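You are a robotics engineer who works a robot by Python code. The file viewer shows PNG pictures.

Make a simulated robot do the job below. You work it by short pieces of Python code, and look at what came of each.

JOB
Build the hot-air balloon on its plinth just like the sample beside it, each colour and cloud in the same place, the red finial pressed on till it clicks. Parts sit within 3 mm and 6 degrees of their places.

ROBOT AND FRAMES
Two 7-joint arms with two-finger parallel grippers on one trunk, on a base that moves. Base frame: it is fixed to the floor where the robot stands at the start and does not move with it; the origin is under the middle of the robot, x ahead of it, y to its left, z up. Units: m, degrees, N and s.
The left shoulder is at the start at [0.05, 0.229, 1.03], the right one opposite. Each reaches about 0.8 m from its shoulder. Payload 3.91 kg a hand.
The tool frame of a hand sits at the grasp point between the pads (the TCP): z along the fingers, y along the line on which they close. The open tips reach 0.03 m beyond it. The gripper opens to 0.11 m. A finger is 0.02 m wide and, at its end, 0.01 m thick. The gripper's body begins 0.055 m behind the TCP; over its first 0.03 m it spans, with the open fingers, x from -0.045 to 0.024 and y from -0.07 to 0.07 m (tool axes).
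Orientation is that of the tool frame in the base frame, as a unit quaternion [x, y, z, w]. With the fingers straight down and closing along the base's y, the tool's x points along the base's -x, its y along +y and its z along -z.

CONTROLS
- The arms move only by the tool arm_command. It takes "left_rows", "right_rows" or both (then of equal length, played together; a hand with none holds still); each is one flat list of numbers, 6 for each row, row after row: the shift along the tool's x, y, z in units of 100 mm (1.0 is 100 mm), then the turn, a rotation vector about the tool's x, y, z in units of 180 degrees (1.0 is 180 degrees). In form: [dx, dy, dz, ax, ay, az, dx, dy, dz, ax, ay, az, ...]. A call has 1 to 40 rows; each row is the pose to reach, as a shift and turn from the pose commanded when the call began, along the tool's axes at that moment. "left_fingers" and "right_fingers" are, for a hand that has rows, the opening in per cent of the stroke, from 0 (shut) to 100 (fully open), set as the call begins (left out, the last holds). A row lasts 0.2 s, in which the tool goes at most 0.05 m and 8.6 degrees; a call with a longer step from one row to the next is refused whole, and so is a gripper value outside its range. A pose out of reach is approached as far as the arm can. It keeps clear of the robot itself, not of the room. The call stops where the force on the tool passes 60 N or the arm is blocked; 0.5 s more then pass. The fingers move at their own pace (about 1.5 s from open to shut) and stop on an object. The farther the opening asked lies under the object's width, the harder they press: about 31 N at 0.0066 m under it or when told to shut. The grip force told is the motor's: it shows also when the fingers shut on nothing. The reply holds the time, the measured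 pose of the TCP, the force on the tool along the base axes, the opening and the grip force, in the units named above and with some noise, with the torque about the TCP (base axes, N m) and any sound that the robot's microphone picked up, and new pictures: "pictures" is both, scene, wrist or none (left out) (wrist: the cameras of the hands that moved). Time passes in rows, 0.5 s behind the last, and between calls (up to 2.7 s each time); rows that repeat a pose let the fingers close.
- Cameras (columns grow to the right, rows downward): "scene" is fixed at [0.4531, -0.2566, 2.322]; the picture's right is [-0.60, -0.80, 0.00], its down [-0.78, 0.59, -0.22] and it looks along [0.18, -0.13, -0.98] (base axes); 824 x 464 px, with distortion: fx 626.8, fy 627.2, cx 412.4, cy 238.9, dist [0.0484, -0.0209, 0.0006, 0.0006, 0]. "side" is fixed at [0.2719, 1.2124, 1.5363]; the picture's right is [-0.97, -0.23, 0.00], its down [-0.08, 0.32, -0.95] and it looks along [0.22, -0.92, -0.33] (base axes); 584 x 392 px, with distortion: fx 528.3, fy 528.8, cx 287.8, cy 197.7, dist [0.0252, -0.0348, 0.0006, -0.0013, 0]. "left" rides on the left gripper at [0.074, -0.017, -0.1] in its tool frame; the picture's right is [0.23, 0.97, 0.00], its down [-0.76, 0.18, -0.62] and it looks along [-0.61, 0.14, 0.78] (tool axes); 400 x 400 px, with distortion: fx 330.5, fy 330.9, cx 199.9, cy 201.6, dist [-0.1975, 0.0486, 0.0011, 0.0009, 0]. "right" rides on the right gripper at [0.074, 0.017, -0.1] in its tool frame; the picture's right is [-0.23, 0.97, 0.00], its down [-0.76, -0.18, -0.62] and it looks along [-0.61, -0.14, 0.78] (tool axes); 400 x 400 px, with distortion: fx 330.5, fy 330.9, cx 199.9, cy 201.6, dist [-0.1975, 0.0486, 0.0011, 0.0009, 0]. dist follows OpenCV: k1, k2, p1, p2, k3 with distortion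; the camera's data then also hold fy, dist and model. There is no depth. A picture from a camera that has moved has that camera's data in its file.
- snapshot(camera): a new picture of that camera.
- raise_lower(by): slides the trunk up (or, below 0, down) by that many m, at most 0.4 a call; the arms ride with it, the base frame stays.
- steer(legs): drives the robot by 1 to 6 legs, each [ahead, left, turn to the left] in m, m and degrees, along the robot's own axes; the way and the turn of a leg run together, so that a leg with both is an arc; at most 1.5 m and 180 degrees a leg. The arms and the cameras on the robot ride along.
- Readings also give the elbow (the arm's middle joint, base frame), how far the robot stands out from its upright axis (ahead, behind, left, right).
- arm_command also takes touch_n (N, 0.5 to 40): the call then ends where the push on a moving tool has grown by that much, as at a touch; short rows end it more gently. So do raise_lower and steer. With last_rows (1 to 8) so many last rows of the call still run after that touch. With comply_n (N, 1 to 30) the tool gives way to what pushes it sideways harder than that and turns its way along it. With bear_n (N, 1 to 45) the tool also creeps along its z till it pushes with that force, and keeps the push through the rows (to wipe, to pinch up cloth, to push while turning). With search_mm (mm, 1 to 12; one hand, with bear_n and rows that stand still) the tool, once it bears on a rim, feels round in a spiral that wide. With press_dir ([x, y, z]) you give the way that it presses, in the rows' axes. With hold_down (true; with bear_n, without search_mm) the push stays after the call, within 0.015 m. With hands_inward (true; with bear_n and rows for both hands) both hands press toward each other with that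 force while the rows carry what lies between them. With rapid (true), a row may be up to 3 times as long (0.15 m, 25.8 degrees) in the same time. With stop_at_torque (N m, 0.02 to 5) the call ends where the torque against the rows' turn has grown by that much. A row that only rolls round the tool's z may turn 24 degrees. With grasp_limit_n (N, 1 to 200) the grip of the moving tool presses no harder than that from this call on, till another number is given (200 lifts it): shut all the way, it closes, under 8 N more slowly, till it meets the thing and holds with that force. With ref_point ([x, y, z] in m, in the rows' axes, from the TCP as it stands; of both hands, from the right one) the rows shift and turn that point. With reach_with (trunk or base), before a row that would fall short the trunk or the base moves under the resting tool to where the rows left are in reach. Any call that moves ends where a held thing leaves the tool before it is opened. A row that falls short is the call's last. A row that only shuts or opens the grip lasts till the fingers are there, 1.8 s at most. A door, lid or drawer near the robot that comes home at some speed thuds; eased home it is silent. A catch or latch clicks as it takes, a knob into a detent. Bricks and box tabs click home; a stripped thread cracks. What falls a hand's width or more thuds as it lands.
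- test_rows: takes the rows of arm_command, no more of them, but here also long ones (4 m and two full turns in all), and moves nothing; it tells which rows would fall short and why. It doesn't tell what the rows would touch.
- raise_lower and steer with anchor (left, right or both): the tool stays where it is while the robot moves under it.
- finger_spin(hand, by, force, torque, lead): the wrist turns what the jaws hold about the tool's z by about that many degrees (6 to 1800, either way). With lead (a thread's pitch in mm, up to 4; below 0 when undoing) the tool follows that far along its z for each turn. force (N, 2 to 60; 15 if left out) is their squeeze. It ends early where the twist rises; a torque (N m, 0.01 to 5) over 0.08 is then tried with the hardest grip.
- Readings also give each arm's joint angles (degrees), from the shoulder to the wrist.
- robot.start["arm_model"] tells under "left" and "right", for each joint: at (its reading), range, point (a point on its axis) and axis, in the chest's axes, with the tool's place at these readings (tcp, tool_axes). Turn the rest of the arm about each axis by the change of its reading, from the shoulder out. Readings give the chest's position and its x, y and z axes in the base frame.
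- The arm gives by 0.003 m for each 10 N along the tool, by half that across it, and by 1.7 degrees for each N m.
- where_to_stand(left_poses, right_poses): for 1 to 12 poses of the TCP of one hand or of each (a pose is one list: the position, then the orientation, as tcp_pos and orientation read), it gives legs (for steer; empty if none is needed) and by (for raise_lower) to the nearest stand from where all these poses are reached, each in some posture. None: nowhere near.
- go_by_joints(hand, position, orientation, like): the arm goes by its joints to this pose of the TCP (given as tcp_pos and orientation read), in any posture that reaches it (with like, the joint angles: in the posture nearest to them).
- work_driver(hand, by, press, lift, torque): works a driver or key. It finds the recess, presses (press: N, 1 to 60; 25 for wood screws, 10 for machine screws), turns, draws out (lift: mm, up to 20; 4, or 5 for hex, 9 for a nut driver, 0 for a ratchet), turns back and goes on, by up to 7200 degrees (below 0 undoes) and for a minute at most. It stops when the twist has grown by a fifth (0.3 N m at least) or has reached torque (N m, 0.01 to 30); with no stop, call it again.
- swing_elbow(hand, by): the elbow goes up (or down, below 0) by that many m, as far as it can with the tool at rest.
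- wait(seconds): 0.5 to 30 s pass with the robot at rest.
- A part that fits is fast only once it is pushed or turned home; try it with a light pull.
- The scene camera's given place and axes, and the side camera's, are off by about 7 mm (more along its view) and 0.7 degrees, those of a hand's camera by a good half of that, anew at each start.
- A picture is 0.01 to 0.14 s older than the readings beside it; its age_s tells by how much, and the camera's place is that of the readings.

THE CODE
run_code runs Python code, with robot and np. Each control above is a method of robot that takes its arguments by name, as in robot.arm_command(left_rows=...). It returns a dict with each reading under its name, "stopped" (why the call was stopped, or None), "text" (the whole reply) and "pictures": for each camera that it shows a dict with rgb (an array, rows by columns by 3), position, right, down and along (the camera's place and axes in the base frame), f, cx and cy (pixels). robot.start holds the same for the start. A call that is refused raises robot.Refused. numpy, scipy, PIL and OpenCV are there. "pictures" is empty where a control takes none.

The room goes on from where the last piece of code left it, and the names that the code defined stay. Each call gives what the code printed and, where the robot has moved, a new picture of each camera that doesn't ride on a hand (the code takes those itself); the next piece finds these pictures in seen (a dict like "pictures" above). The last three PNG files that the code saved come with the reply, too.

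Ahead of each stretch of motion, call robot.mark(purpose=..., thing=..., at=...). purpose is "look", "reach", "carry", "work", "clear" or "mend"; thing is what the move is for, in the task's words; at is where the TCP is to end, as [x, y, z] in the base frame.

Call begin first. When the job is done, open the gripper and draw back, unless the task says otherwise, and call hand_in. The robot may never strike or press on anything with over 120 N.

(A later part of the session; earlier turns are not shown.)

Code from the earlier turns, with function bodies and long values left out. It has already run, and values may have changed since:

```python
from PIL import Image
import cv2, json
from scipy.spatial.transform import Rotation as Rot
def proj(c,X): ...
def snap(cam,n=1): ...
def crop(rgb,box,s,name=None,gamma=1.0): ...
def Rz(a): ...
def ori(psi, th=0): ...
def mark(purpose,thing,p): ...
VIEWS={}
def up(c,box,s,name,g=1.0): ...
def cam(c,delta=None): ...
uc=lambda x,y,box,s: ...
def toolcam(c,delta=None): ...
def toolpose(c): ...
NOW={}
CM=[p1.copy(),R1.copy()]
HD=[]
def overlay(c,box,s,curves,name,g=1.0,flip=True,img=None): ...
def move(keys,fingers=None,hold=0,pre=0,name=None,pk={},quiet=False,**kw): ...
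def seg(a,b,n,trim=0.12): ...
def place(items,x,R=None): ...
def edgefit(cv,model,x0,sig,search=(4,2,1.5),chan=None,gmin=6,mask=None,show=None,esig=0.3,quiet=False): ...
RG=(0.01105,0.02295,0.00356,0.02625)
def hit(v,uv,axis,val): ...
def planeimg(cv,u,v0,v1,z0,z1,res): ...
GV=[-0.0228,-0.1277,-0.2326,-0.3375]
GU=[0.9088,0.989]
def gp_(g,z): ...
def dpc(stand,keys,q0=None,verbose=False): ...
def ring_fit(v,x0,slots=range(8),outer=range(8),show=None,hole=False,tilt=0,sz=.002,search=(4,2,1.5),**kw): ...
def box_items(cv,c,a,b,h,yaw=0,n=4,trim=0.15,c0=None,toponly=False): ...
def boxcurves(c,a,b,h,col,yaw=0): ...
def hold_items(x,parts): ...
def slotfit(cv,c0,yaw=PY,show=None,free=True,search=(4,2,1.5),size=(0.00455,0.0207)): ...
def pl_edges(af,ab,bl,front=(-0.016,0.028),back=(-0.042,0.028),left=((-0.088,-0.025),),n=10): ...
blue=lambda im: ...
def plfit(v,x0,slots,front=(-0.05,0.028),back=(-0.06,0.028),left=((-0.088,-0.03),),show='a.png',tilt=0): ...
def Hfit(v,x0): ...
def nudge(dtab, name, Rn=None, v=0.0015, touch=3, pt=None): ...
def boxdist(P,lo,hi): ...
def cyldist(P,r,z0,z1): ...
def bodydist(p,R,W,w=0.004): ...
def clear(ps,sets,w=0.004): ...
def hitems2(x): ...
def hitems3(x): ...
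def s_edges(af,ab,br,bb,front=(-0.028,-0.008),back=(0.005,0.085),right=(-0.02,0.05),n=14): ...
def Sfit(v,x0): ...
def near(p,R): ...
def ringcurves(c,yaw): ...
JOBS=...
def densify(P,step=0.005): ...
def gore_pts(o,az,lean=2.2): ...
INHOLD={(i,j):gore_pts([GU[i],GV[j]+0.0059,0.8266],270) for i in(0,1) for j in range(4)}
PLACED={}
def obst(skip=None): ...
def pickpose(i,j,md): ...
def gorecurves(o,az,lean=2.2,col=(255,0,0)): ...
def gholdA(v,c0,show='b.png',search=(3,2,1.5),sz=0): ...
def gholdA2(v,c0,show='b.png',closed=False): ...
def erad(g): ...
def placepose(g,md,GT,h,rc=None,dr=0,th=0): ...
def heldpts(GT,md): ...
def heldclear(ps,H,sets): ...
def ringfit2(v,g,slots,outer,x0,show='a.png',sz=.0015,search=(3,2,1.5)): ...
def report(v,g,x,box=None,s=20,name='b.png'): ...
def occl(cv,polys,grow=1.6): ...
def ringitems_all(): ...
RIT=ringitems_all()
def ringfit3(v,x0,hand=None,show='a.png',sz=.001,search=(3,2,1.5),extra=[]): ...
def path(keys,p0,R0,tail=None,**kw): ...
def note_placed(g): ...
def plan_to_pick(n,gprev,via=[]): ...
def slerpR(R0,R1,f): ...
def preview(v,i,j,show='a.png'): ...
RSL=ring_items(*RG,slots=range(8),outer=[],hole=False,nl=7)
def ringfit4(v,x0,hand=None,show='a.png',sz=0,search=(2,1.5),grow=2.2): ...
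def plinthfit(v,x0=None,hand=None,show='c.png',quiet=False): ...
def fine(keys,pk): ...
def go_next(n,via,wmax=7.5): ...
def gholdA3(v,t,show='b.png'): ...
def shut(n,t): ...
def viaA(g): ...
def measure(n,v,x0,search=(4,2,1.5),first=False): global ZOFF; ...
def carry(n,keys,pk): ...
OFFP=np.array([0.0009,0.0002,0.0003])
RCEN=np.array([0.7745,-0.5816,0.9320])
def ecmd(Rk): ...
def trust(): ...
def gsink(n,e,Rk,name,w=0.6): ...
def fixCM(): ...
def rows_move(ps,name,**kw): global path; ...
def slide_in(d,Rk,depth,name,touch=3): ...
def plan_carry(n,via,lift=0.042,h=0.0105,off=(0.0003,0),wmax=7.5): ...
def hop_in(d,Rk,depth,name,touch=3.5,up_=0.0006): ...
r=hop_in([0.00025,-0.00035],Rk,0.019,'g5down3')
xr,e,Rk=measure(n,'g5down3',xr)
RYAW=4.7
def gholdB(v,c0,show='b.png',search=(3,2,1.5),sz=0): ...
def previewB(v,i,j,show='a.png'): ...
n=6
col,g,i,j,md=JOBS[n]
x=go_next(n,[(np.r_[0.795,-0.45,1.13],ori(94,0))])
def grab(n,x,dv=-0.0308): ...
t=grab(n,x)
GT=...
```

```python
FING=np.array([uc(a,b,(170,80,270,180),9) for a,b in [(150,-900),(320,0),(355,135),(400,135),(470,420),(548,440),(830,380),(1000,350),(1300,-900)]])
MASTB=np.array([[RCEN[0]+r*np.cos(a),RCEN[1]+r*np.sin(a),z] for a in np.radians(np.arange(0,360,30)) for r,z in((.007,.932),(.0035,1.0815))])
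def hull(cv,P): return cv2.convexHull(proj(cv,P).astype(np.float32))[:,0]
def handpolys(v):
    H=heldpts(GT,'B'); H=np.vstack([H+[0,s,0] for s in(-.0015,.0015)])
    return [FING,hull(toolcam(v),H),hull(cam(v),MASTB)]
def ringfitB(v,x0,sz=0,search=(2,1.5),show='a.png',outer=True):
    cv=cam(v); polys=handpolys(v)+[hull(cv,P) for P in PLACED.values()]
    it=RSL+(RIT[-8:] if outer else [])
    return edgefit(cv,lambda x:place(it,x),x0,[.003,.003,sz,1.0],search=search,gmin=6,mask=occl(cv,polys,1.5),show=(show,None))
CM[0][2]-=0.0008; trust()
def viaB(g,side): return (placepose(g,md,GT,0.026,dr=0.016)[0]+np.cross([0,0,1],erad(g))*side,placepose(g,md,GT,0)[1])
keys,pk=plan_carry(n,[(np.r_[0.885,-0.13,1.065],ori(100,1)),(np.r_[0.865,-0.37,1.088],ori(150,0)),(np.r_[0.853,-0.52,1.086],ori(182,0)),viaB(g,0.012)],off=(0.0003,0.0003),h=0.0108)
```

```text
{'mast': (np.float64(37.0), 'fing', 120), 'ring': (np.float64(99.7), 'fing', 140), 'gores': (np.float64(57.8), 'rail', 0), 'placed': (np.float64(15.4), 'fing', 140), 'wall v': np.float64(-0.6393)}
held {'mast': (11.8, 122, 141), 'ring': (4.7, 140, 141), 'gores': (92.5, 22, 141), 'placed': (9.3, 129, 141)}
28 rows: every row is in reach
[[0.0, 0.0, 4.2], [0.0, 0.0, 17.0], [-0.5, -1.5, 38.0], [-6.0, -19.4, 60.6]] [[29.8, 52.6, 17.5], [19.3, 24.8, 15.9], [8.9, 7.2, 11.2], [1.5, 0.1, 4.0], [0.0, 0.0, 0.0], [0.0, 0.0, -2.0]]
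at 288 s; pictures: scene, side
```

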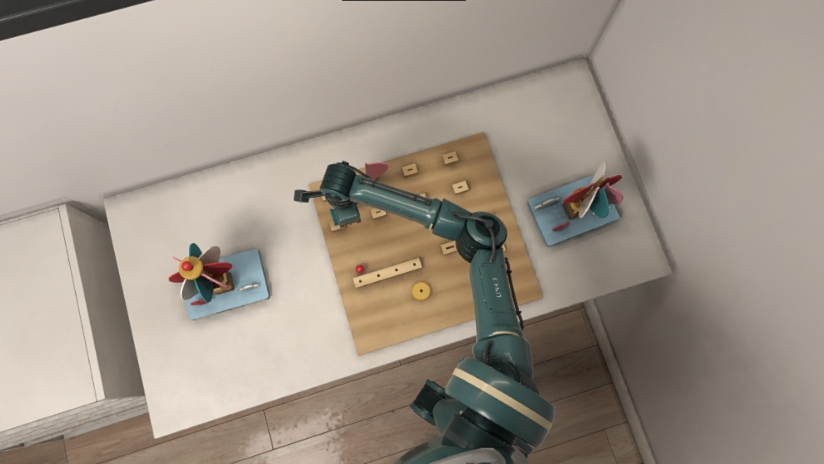

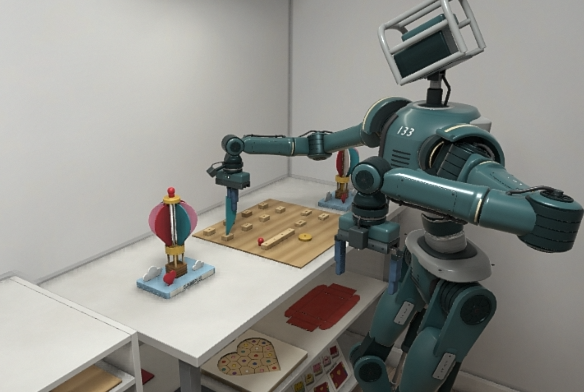

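```python
mark('carry','teal gore',placepose(g,md,GT,-0.018)[0])
r=move(keys,name='g6hov',pk=pk)
up(cam('g6hov'),(60,0,360,300),3,'c.png')
xr=ringfitB('g6hov',[*RCEN,RYAW],search=(4,2,1.5)); e,Rk=report('g6hov',g,xr); print('by command',np.round(ecmd(Rk)*1000,2))
```

```text
28 rows t 293.8 now [ 0.822  -0.5773  1.063 ] [184.16  -0.37  -0.05] miss mm [1.2 0.2 1.4] deg [-0.02 -0.37 -0.54]
   F [-0.3  0.1 -0.7] M [-0.01 -0.01  0.01] w 0.0022 gf 31.0 q [58.9, 122.8, -81.7, 73.8, 111.3, -77.3, -11.9] elb [ 0.53 -0.52  1.31] ch 1.2294
fit 0.77631 -0.58213 0.932 3.9908 | sd 0.0002 0.0002 0 0.7 n 7 / 200 mad 0.13
tab - slot (radial, tangential, height) [0.55 1.48 5.5 ] yaw err 0.17 lean out -0.37 side 0.05
by command [0.5  0.61 4.25]
at 294 s; pictures: scene, side, c.png, a.png, b.png
```

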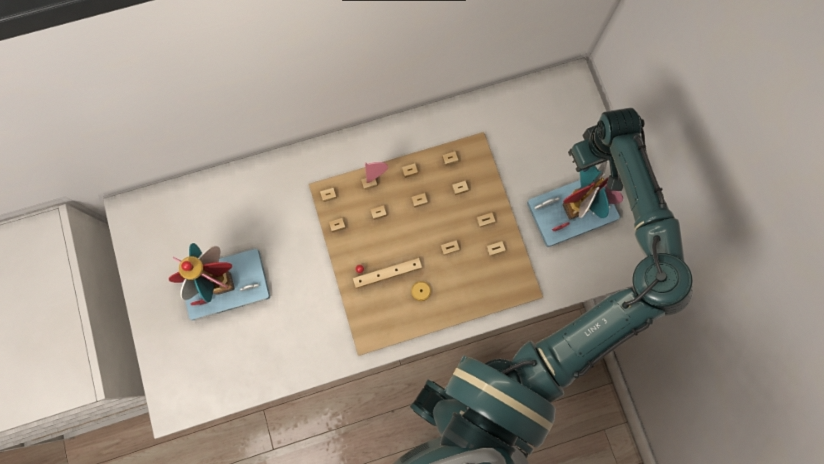

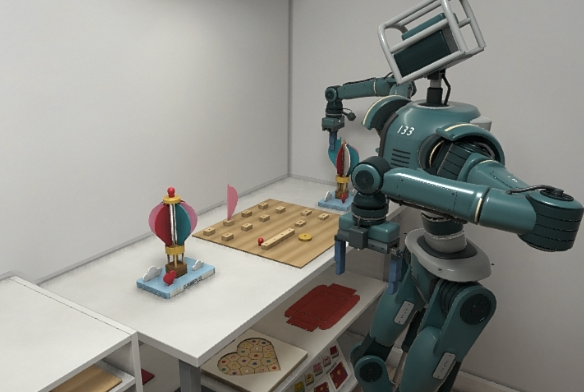

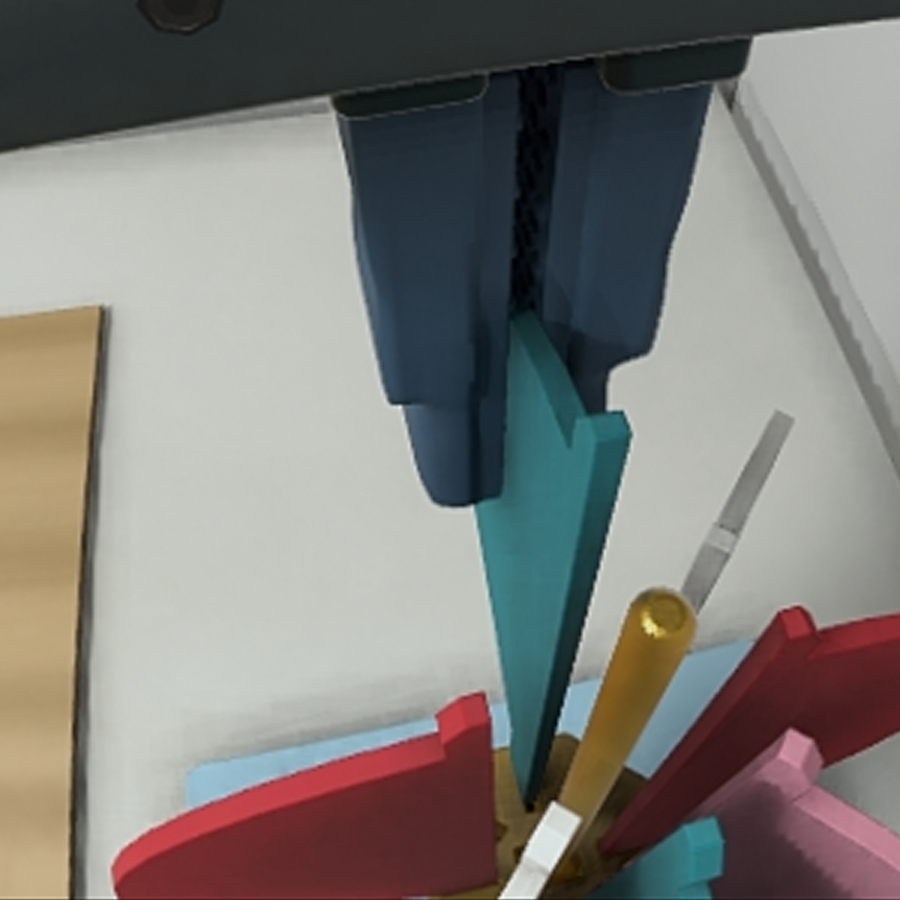

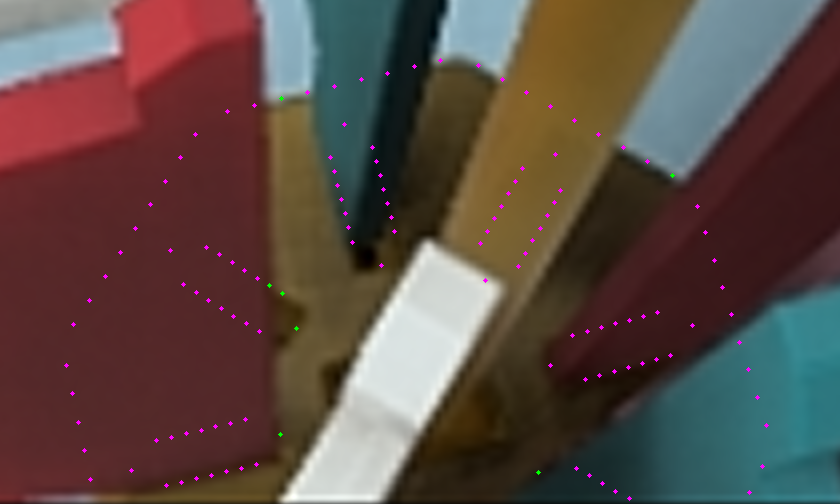

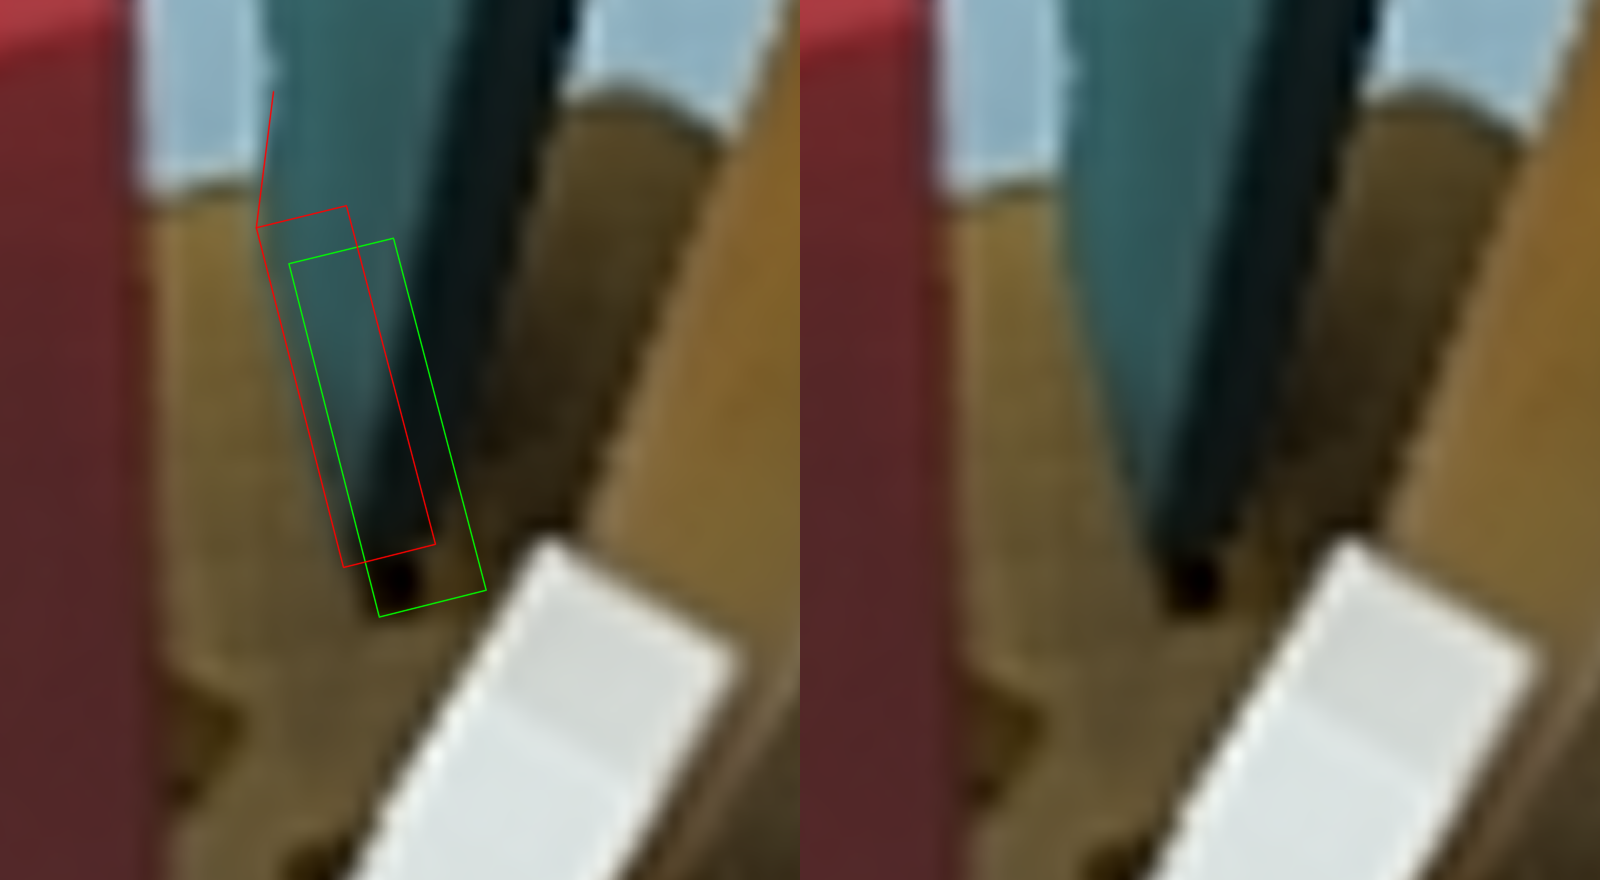

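```python
def avg(v,n=8):
    c,_=snap('right',n); VIEWS[v]['rgb']=c['rgb']
avg('g6hov')
def ringsegs(k0,parts):
    it=[]
    for k,a,b,n_,pol in parts:
        Rk=Rz(45*(k0+k)); A,T=seg(np.r_[a,0]/1000,np.r_[b,0]/1000,n_,0); it.append((A@Rk.T,T@Rk.T,pol))
    return it
ap=RG[3]*1000; ri=RG[0]*1000; hw=RG[2]*500
P6=[(0,(ap,7.3),(ap,9.0),3,0),(0,(ap,-8.2),(ap,-10),3,0),(-1,(ap,10),(ap,7.5),3,0),(-1,(ap,-6),(ap,-9.5),4,0),
    (0,(ri,1.3),(ri,-0.3),3,1),(0,(ri+1.4,hw),(ri+0.4,hw),3,1),(1,(ri,1.2),(ri,-1.2),3,1),(1,(ri+0.5,-hw),(ri+2.0,-hw),3,1)]
def fitB(v,g,parts,x0,sz=0,syaw=0.5,search=(2,1.5,1.2)):
    it=ringsegs(int(round((g-4)/45)),parts)
    return edgefit(cam(v),lambda x:place(it,x),x0,[.002,.002,sz,syaw],search=search,gmin=3,chan=lambda im:40*np.log(im.mean(2)+10),show=('a.png',None))
xr=fitB('g6hov',g,P6,[xr[0],xr[1]+0.0005,0.932,4.7]); e,Rk=report('g6hov',g,xr)
overlay(cam('g6hov'),(140,0,210,65),14,ringcurves(xr[:3],xr[3]),'c.png',g=0.55)
```

```text
fit 0.77613 -0.58206 0.932 4.0255 | sd 9e-05 0.0001 0 0.4 n 21 / 25 mad 0.14
tab - slot (radial, tangential, height) [0.72 1.39 5.5 ] yaw err 0.14 lean out -0.37 side 0.05
at 294 s; pictures: a.png, b.png, c.png
```

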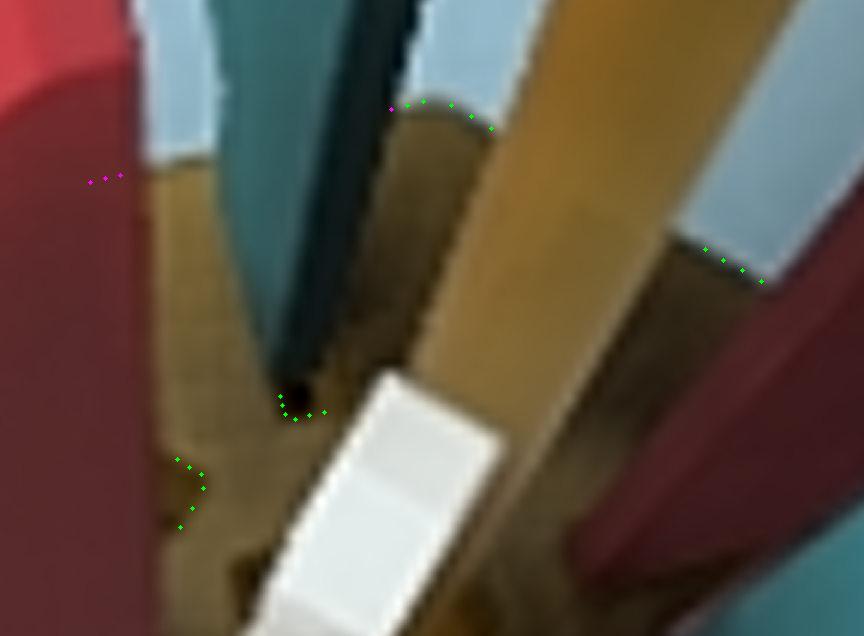

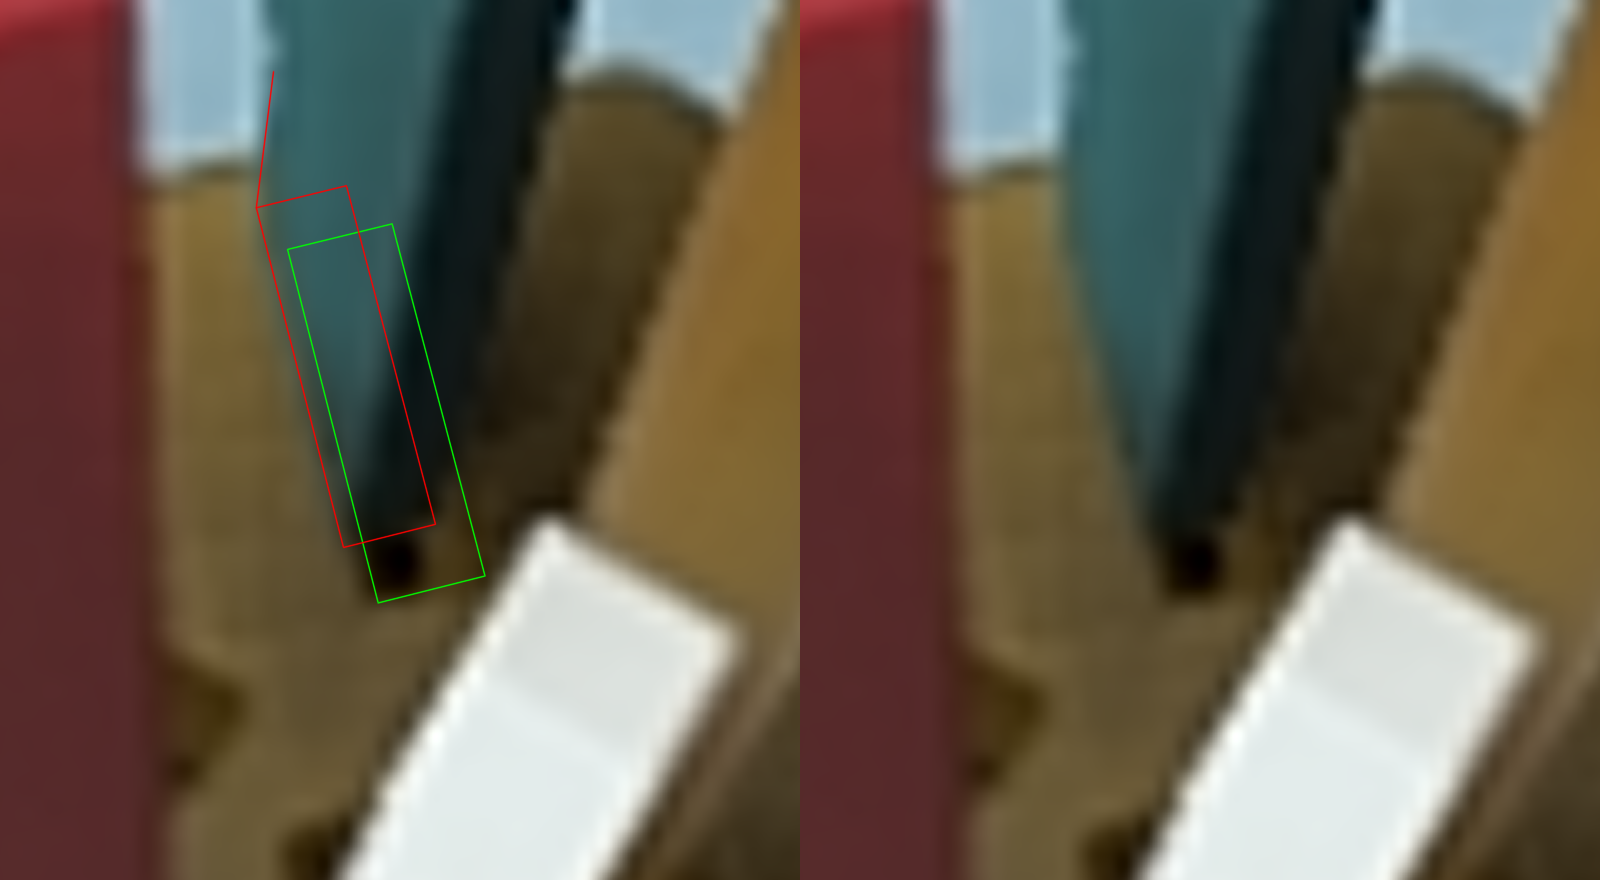

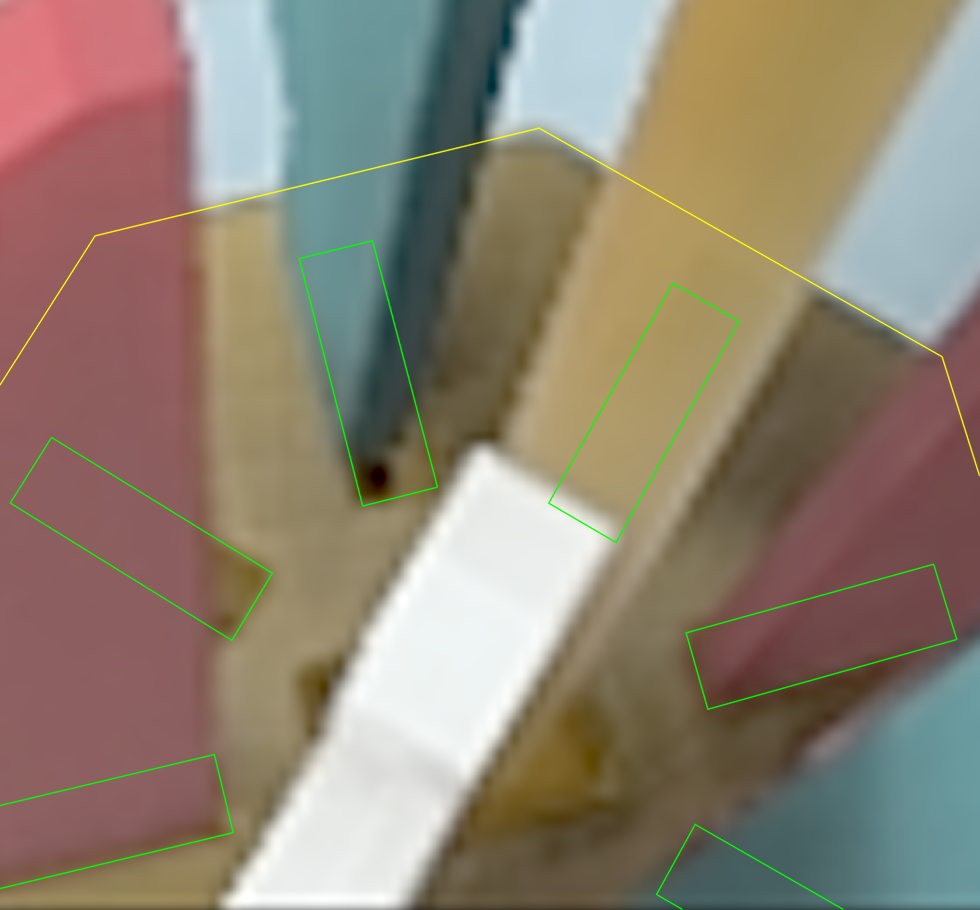

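```python
import inspect
print(RG)
e,Rk=report('g6hov',g,xr)
print(ecmd(Rk)*1000)
```

```text
(0.01105, 0.02295, 0.00356, 0.02625)
tab - slot (radial, tangential, height) [0.72 1.39 5.5 ] yaw err 0.14 lean out -0.37 side 0.05
[0.4966 0.5964 4.2531]
at 294 s; pictures: b.png
```

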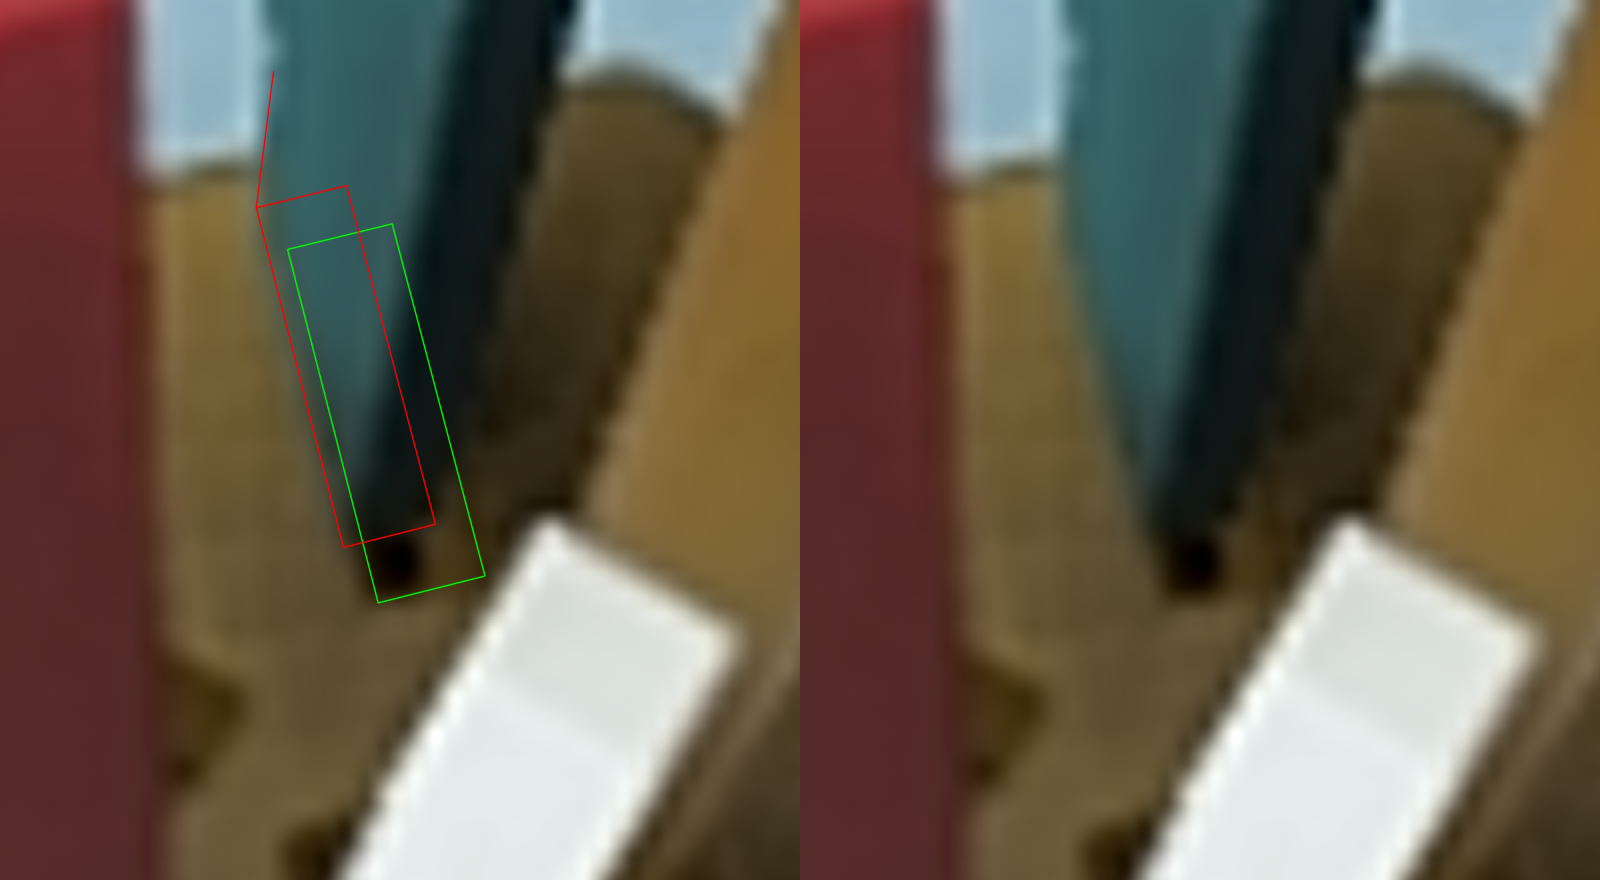

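```python
r=nudge(Rk@np.array([-0.0005,-0.0009,-0.0038]),'g6mid',pt=GT,touch=2)
v='g6mid'; avg(v)
P6=[(0,(26.25,2.0),(26.25,4.6),4,0)]+P6[1:]
xr=fitB(v,g,P6,[0.7755,-0.582,0.932,4.3]); e,Rk=report(v,g,xr); print(ecmd(Rk)*1000)
```

```text
4 rows t 294.9 now [ 0.8208 -0.578   1.0594] [184.34  -0.25  -0.06] miss mm [-0.8  0.1  0.3] deg [-0.01  0.12  0.18]
   F [-0.1 -0.5 -0.3] M [ 0.02  0.02 -0.03] w 0.0022 gf 31.0 q [59.2, 122.9, -82.4, 73.9, 111.3, -76.7, -12.0] elb [ 0.53 -0.52  1.31] ch 1.2294
fit 0.77604 -0.58196 0.932 3.9444 | sd 9e-05 0.0001 0 0.4 n 22 / 26 mad 0.11
tab - slot (radial, tangential, height) [-0.69  0.5   2.  ] yaw err 0.39 lean out -0.25 side 0.06
[-0.0191 -0.281   0.4556]
at 295 s; pictures: scene, side, a.png, b.png
```

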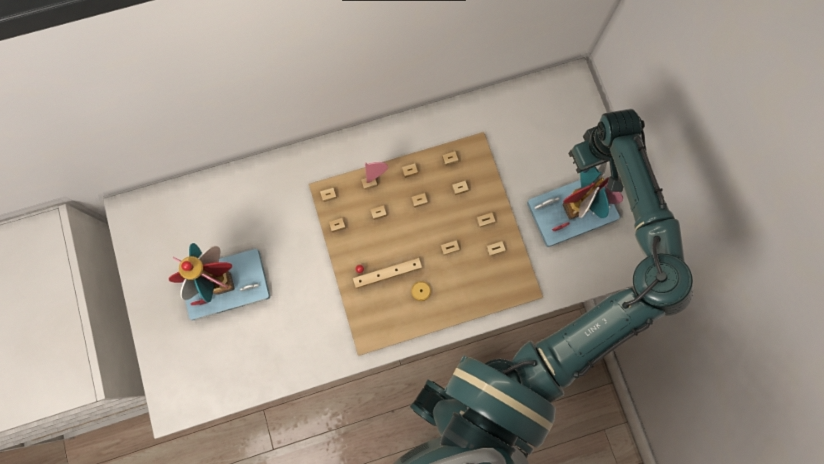

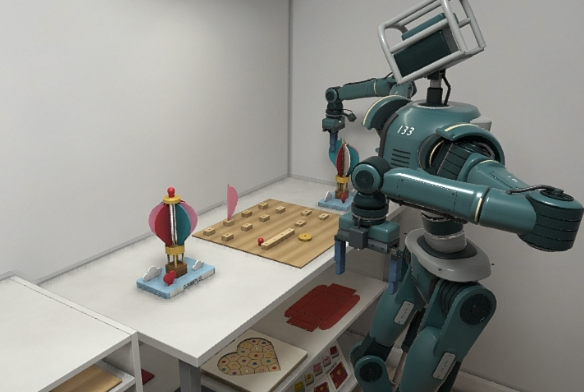

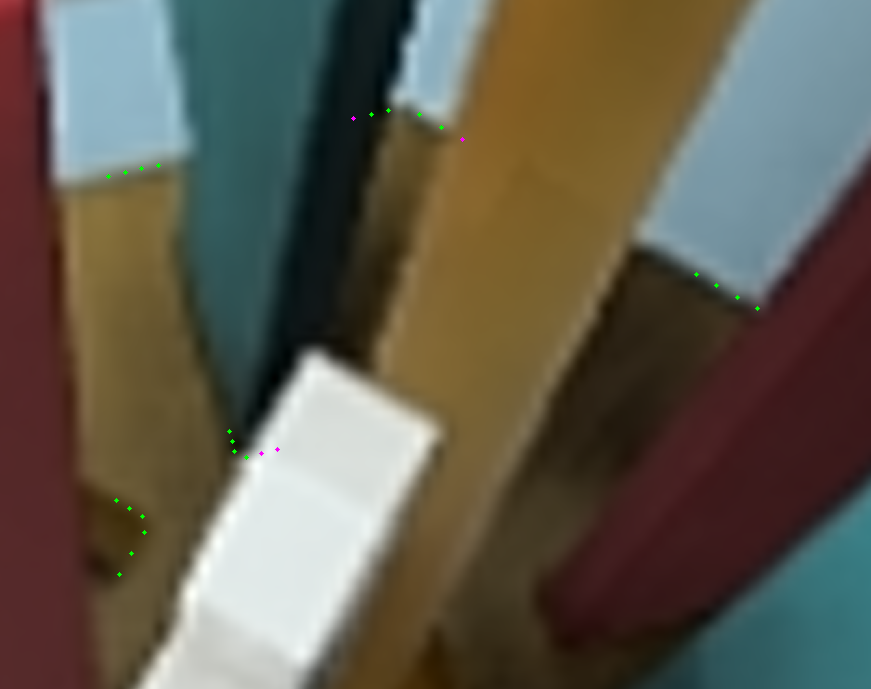

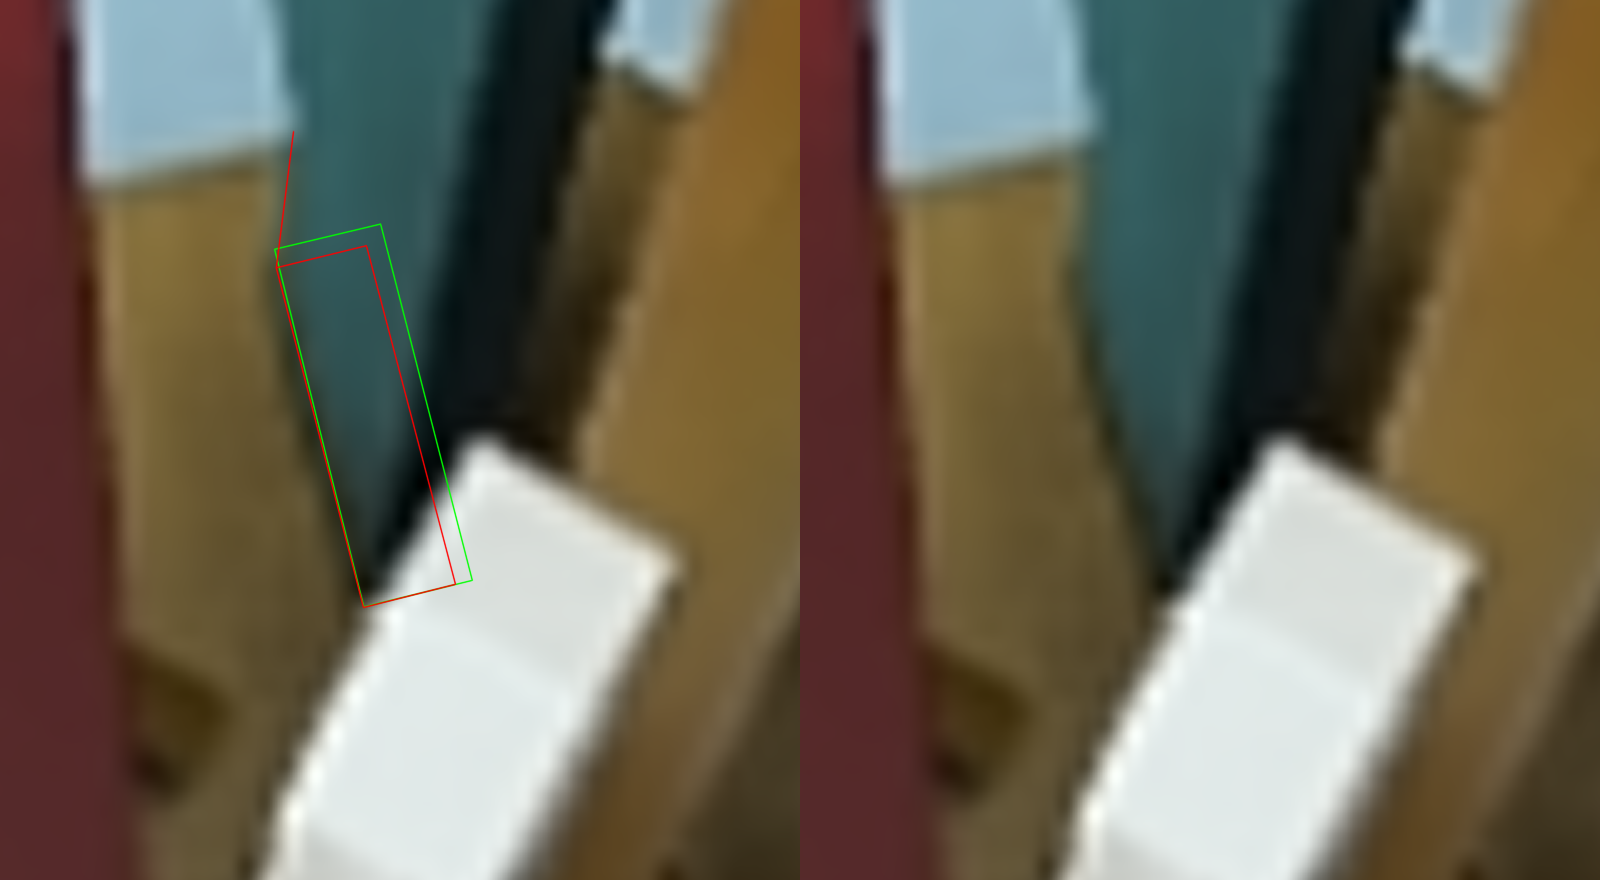

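```python
r=slide_in([0.00045,-0.00035],Rk,0.0195,'g6in',touch=3.5)
if r['stopped']: fixCM()
v='g6in'; avg(v)
p,R=toolpose(v); print('tab height',((p+R@GT)[2]-0.932)*1000, ecmd(Rk)*1000)
up(cam(v),(140,60,280,260),5,'a.png')
```

```text
12 rows t 297.7 now [ 0.8213 -0.5793  1.0393] [184.29  -0.21  -0.09] miss mm [ 0.1 -1.  -0.6] deg [-0.03  0.04 -0.05]
   F [-0.1  1.1  0.2] M [0. 0. 0.] w 0.0022 gf 30.9 q [60.2, 121.7, -85.6, 73.5, 111.4, -74.3, -12.2] elb [ 0.53 -0.52  1.3 ] ch 1.2294
tab height -18.121635519794733 [  0.3464  -0.6097 -19.0465]
at 298 s; pictures: scene, side, a.png
```

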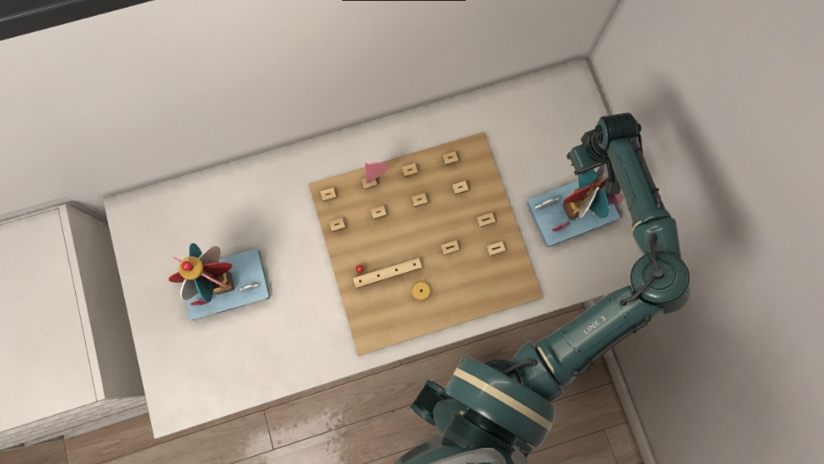

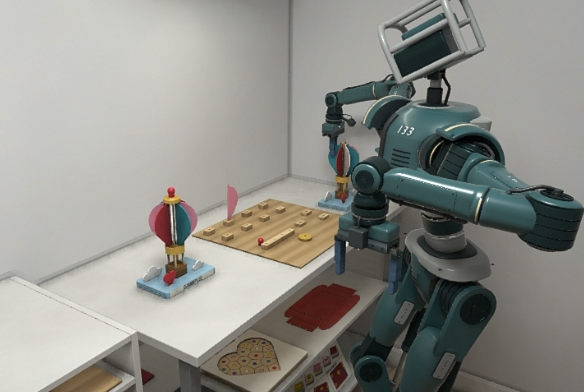

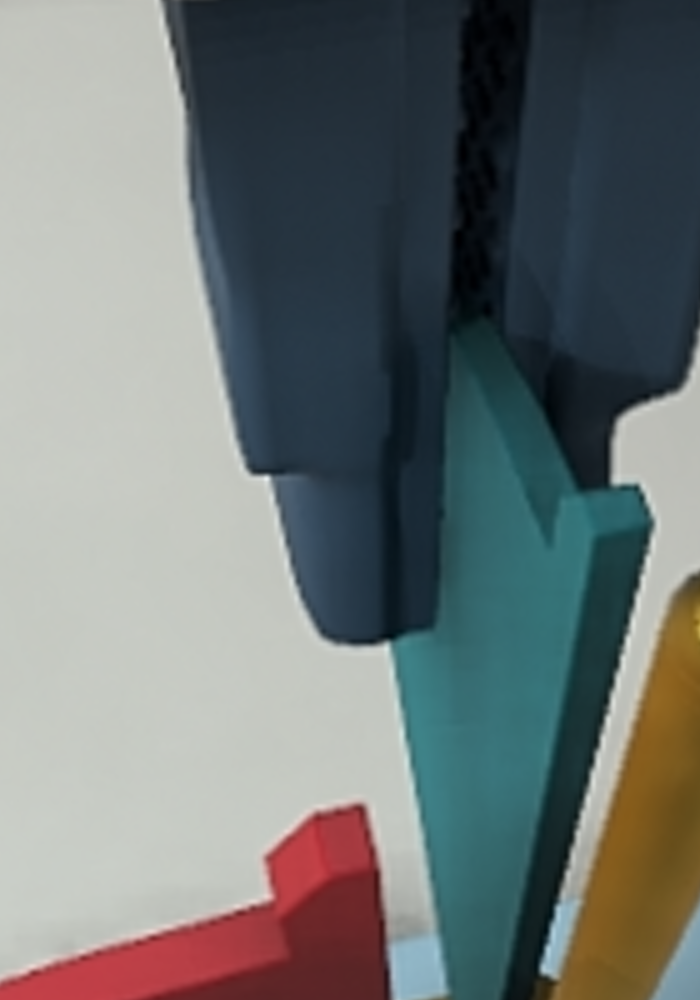

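```python
up(cam(v),(100,60,400,400),3,'a.png')
print([ (h['name'],h['stopped'], round(h['p'][2],4)) for h in HD if h['name'] and h['name'].startswith('g') and 'in' in h['name']])
print(JOBS, INHOLD.keys())
```

```text
Traceback (most recent call last):
  File "code178", line 2, in <module>
    print([ (h['name'],h['stopped'], round(h['p'][2],4)) for h in HD if h['name'] and h['name'].startswith('g') and 'in' in h['name']])
                                                                        ~^^^^^^^^
KeyError: 'name'
at 298 s; pictures: a.png
```

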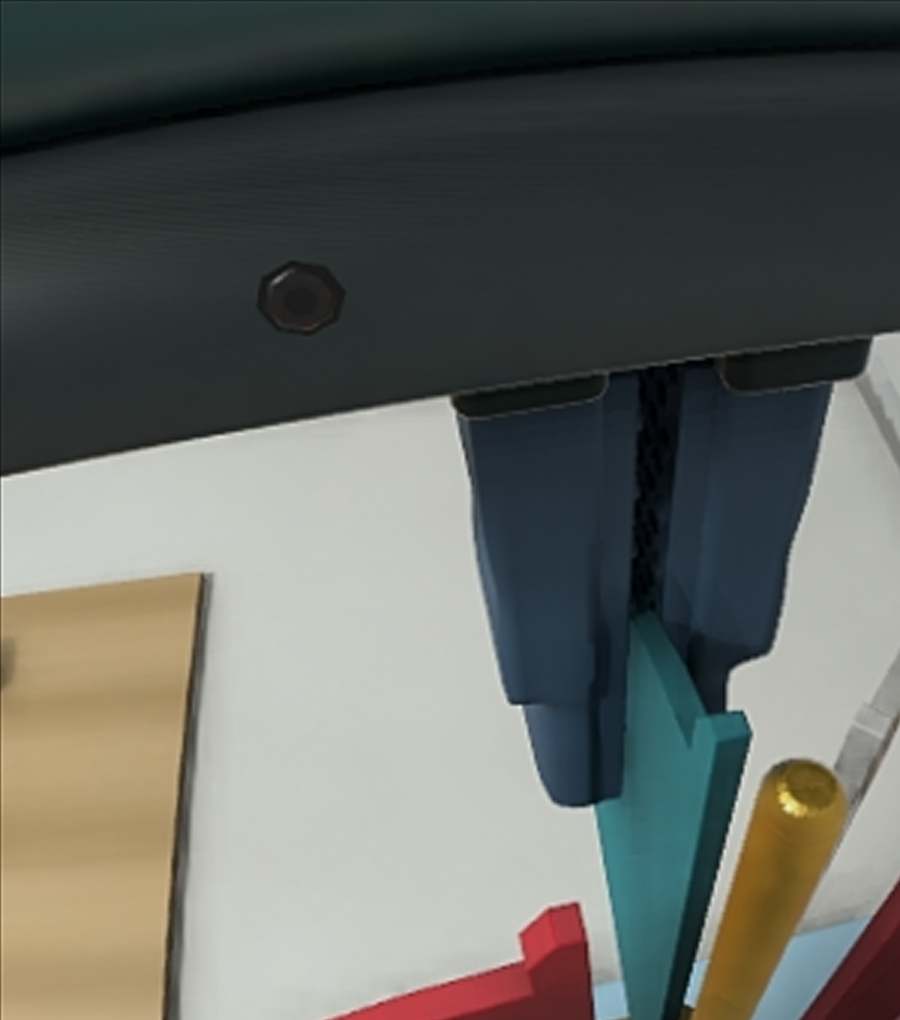

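```python
print([ (h.get('name'),h['stopped'], round(h['p'][2],4)) for h in HD if h.get('name') and h['name'].startswith('g') and 'in' in h['name']])
n=7; print(JOBS[n]); trust()
x=go_next(n,[(np.array([0.86,-0.50,1.132]),ori(165,0))])
```

```text
[('g6in', None, np.float64(1.0393))]
('pink', 49, 1, 1, 'B')
{'mast': (np.float64(41.0), 'fing', 0), 'ring': (np.float64(127.3), 'fing', 0), 'gores': (np.float64(17.8), 'fing', 96), 'placed': (np.float64(12.0), 'fing', 0), 'wall v': np.float64(-0.6402)}
reach True worst 0.012031787482219138 22
1 rows t 298.3 now [ 0.8217 -0.5795  1.0399] [184.78  -0.26  -0.06] miss mm [ 1.  -0.8  1.5] deg [-0.04 -0.26  0.08]
   F [ 0.  -0.1 -0.3] M [-0.01  0.01  0.  ] w 0.0173 gf 0.0 q [60.2, 121.7, -85.6, 73.5, 111.4, -74.3, -12.8] elb [ 0.53 -0.52  1.3 ] ch 1.2294
22 rows t 303.1 now [ 0.9898 -0.1587  1.0116] [90.03  1.97 -0.34] miss mm [ 0.8 -1.2 -1.4] deg [-0.23  0.34  0.03]
   F [-0.3  0.1  0.8] M [-0.    0.01  0.01] w 0.0173 gf 0.1 q [56.4, 54.8, -30.8, 57.7, 59.0, -103.0, 122.0] elb [ 0.73 -0.3   1.14] ch 1.2303
fit 0.99016 -0.12824 0.8425 | sd 7e-05 7e-05 0 n 29 / 29 mad 0.11
holder in tool [ 24.6145   1.3473 170.064 ]
holder off [ 1.2 -1.5  0. ]
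at 303 s; pictures: scene, side, c.png, b.png, a.png
```

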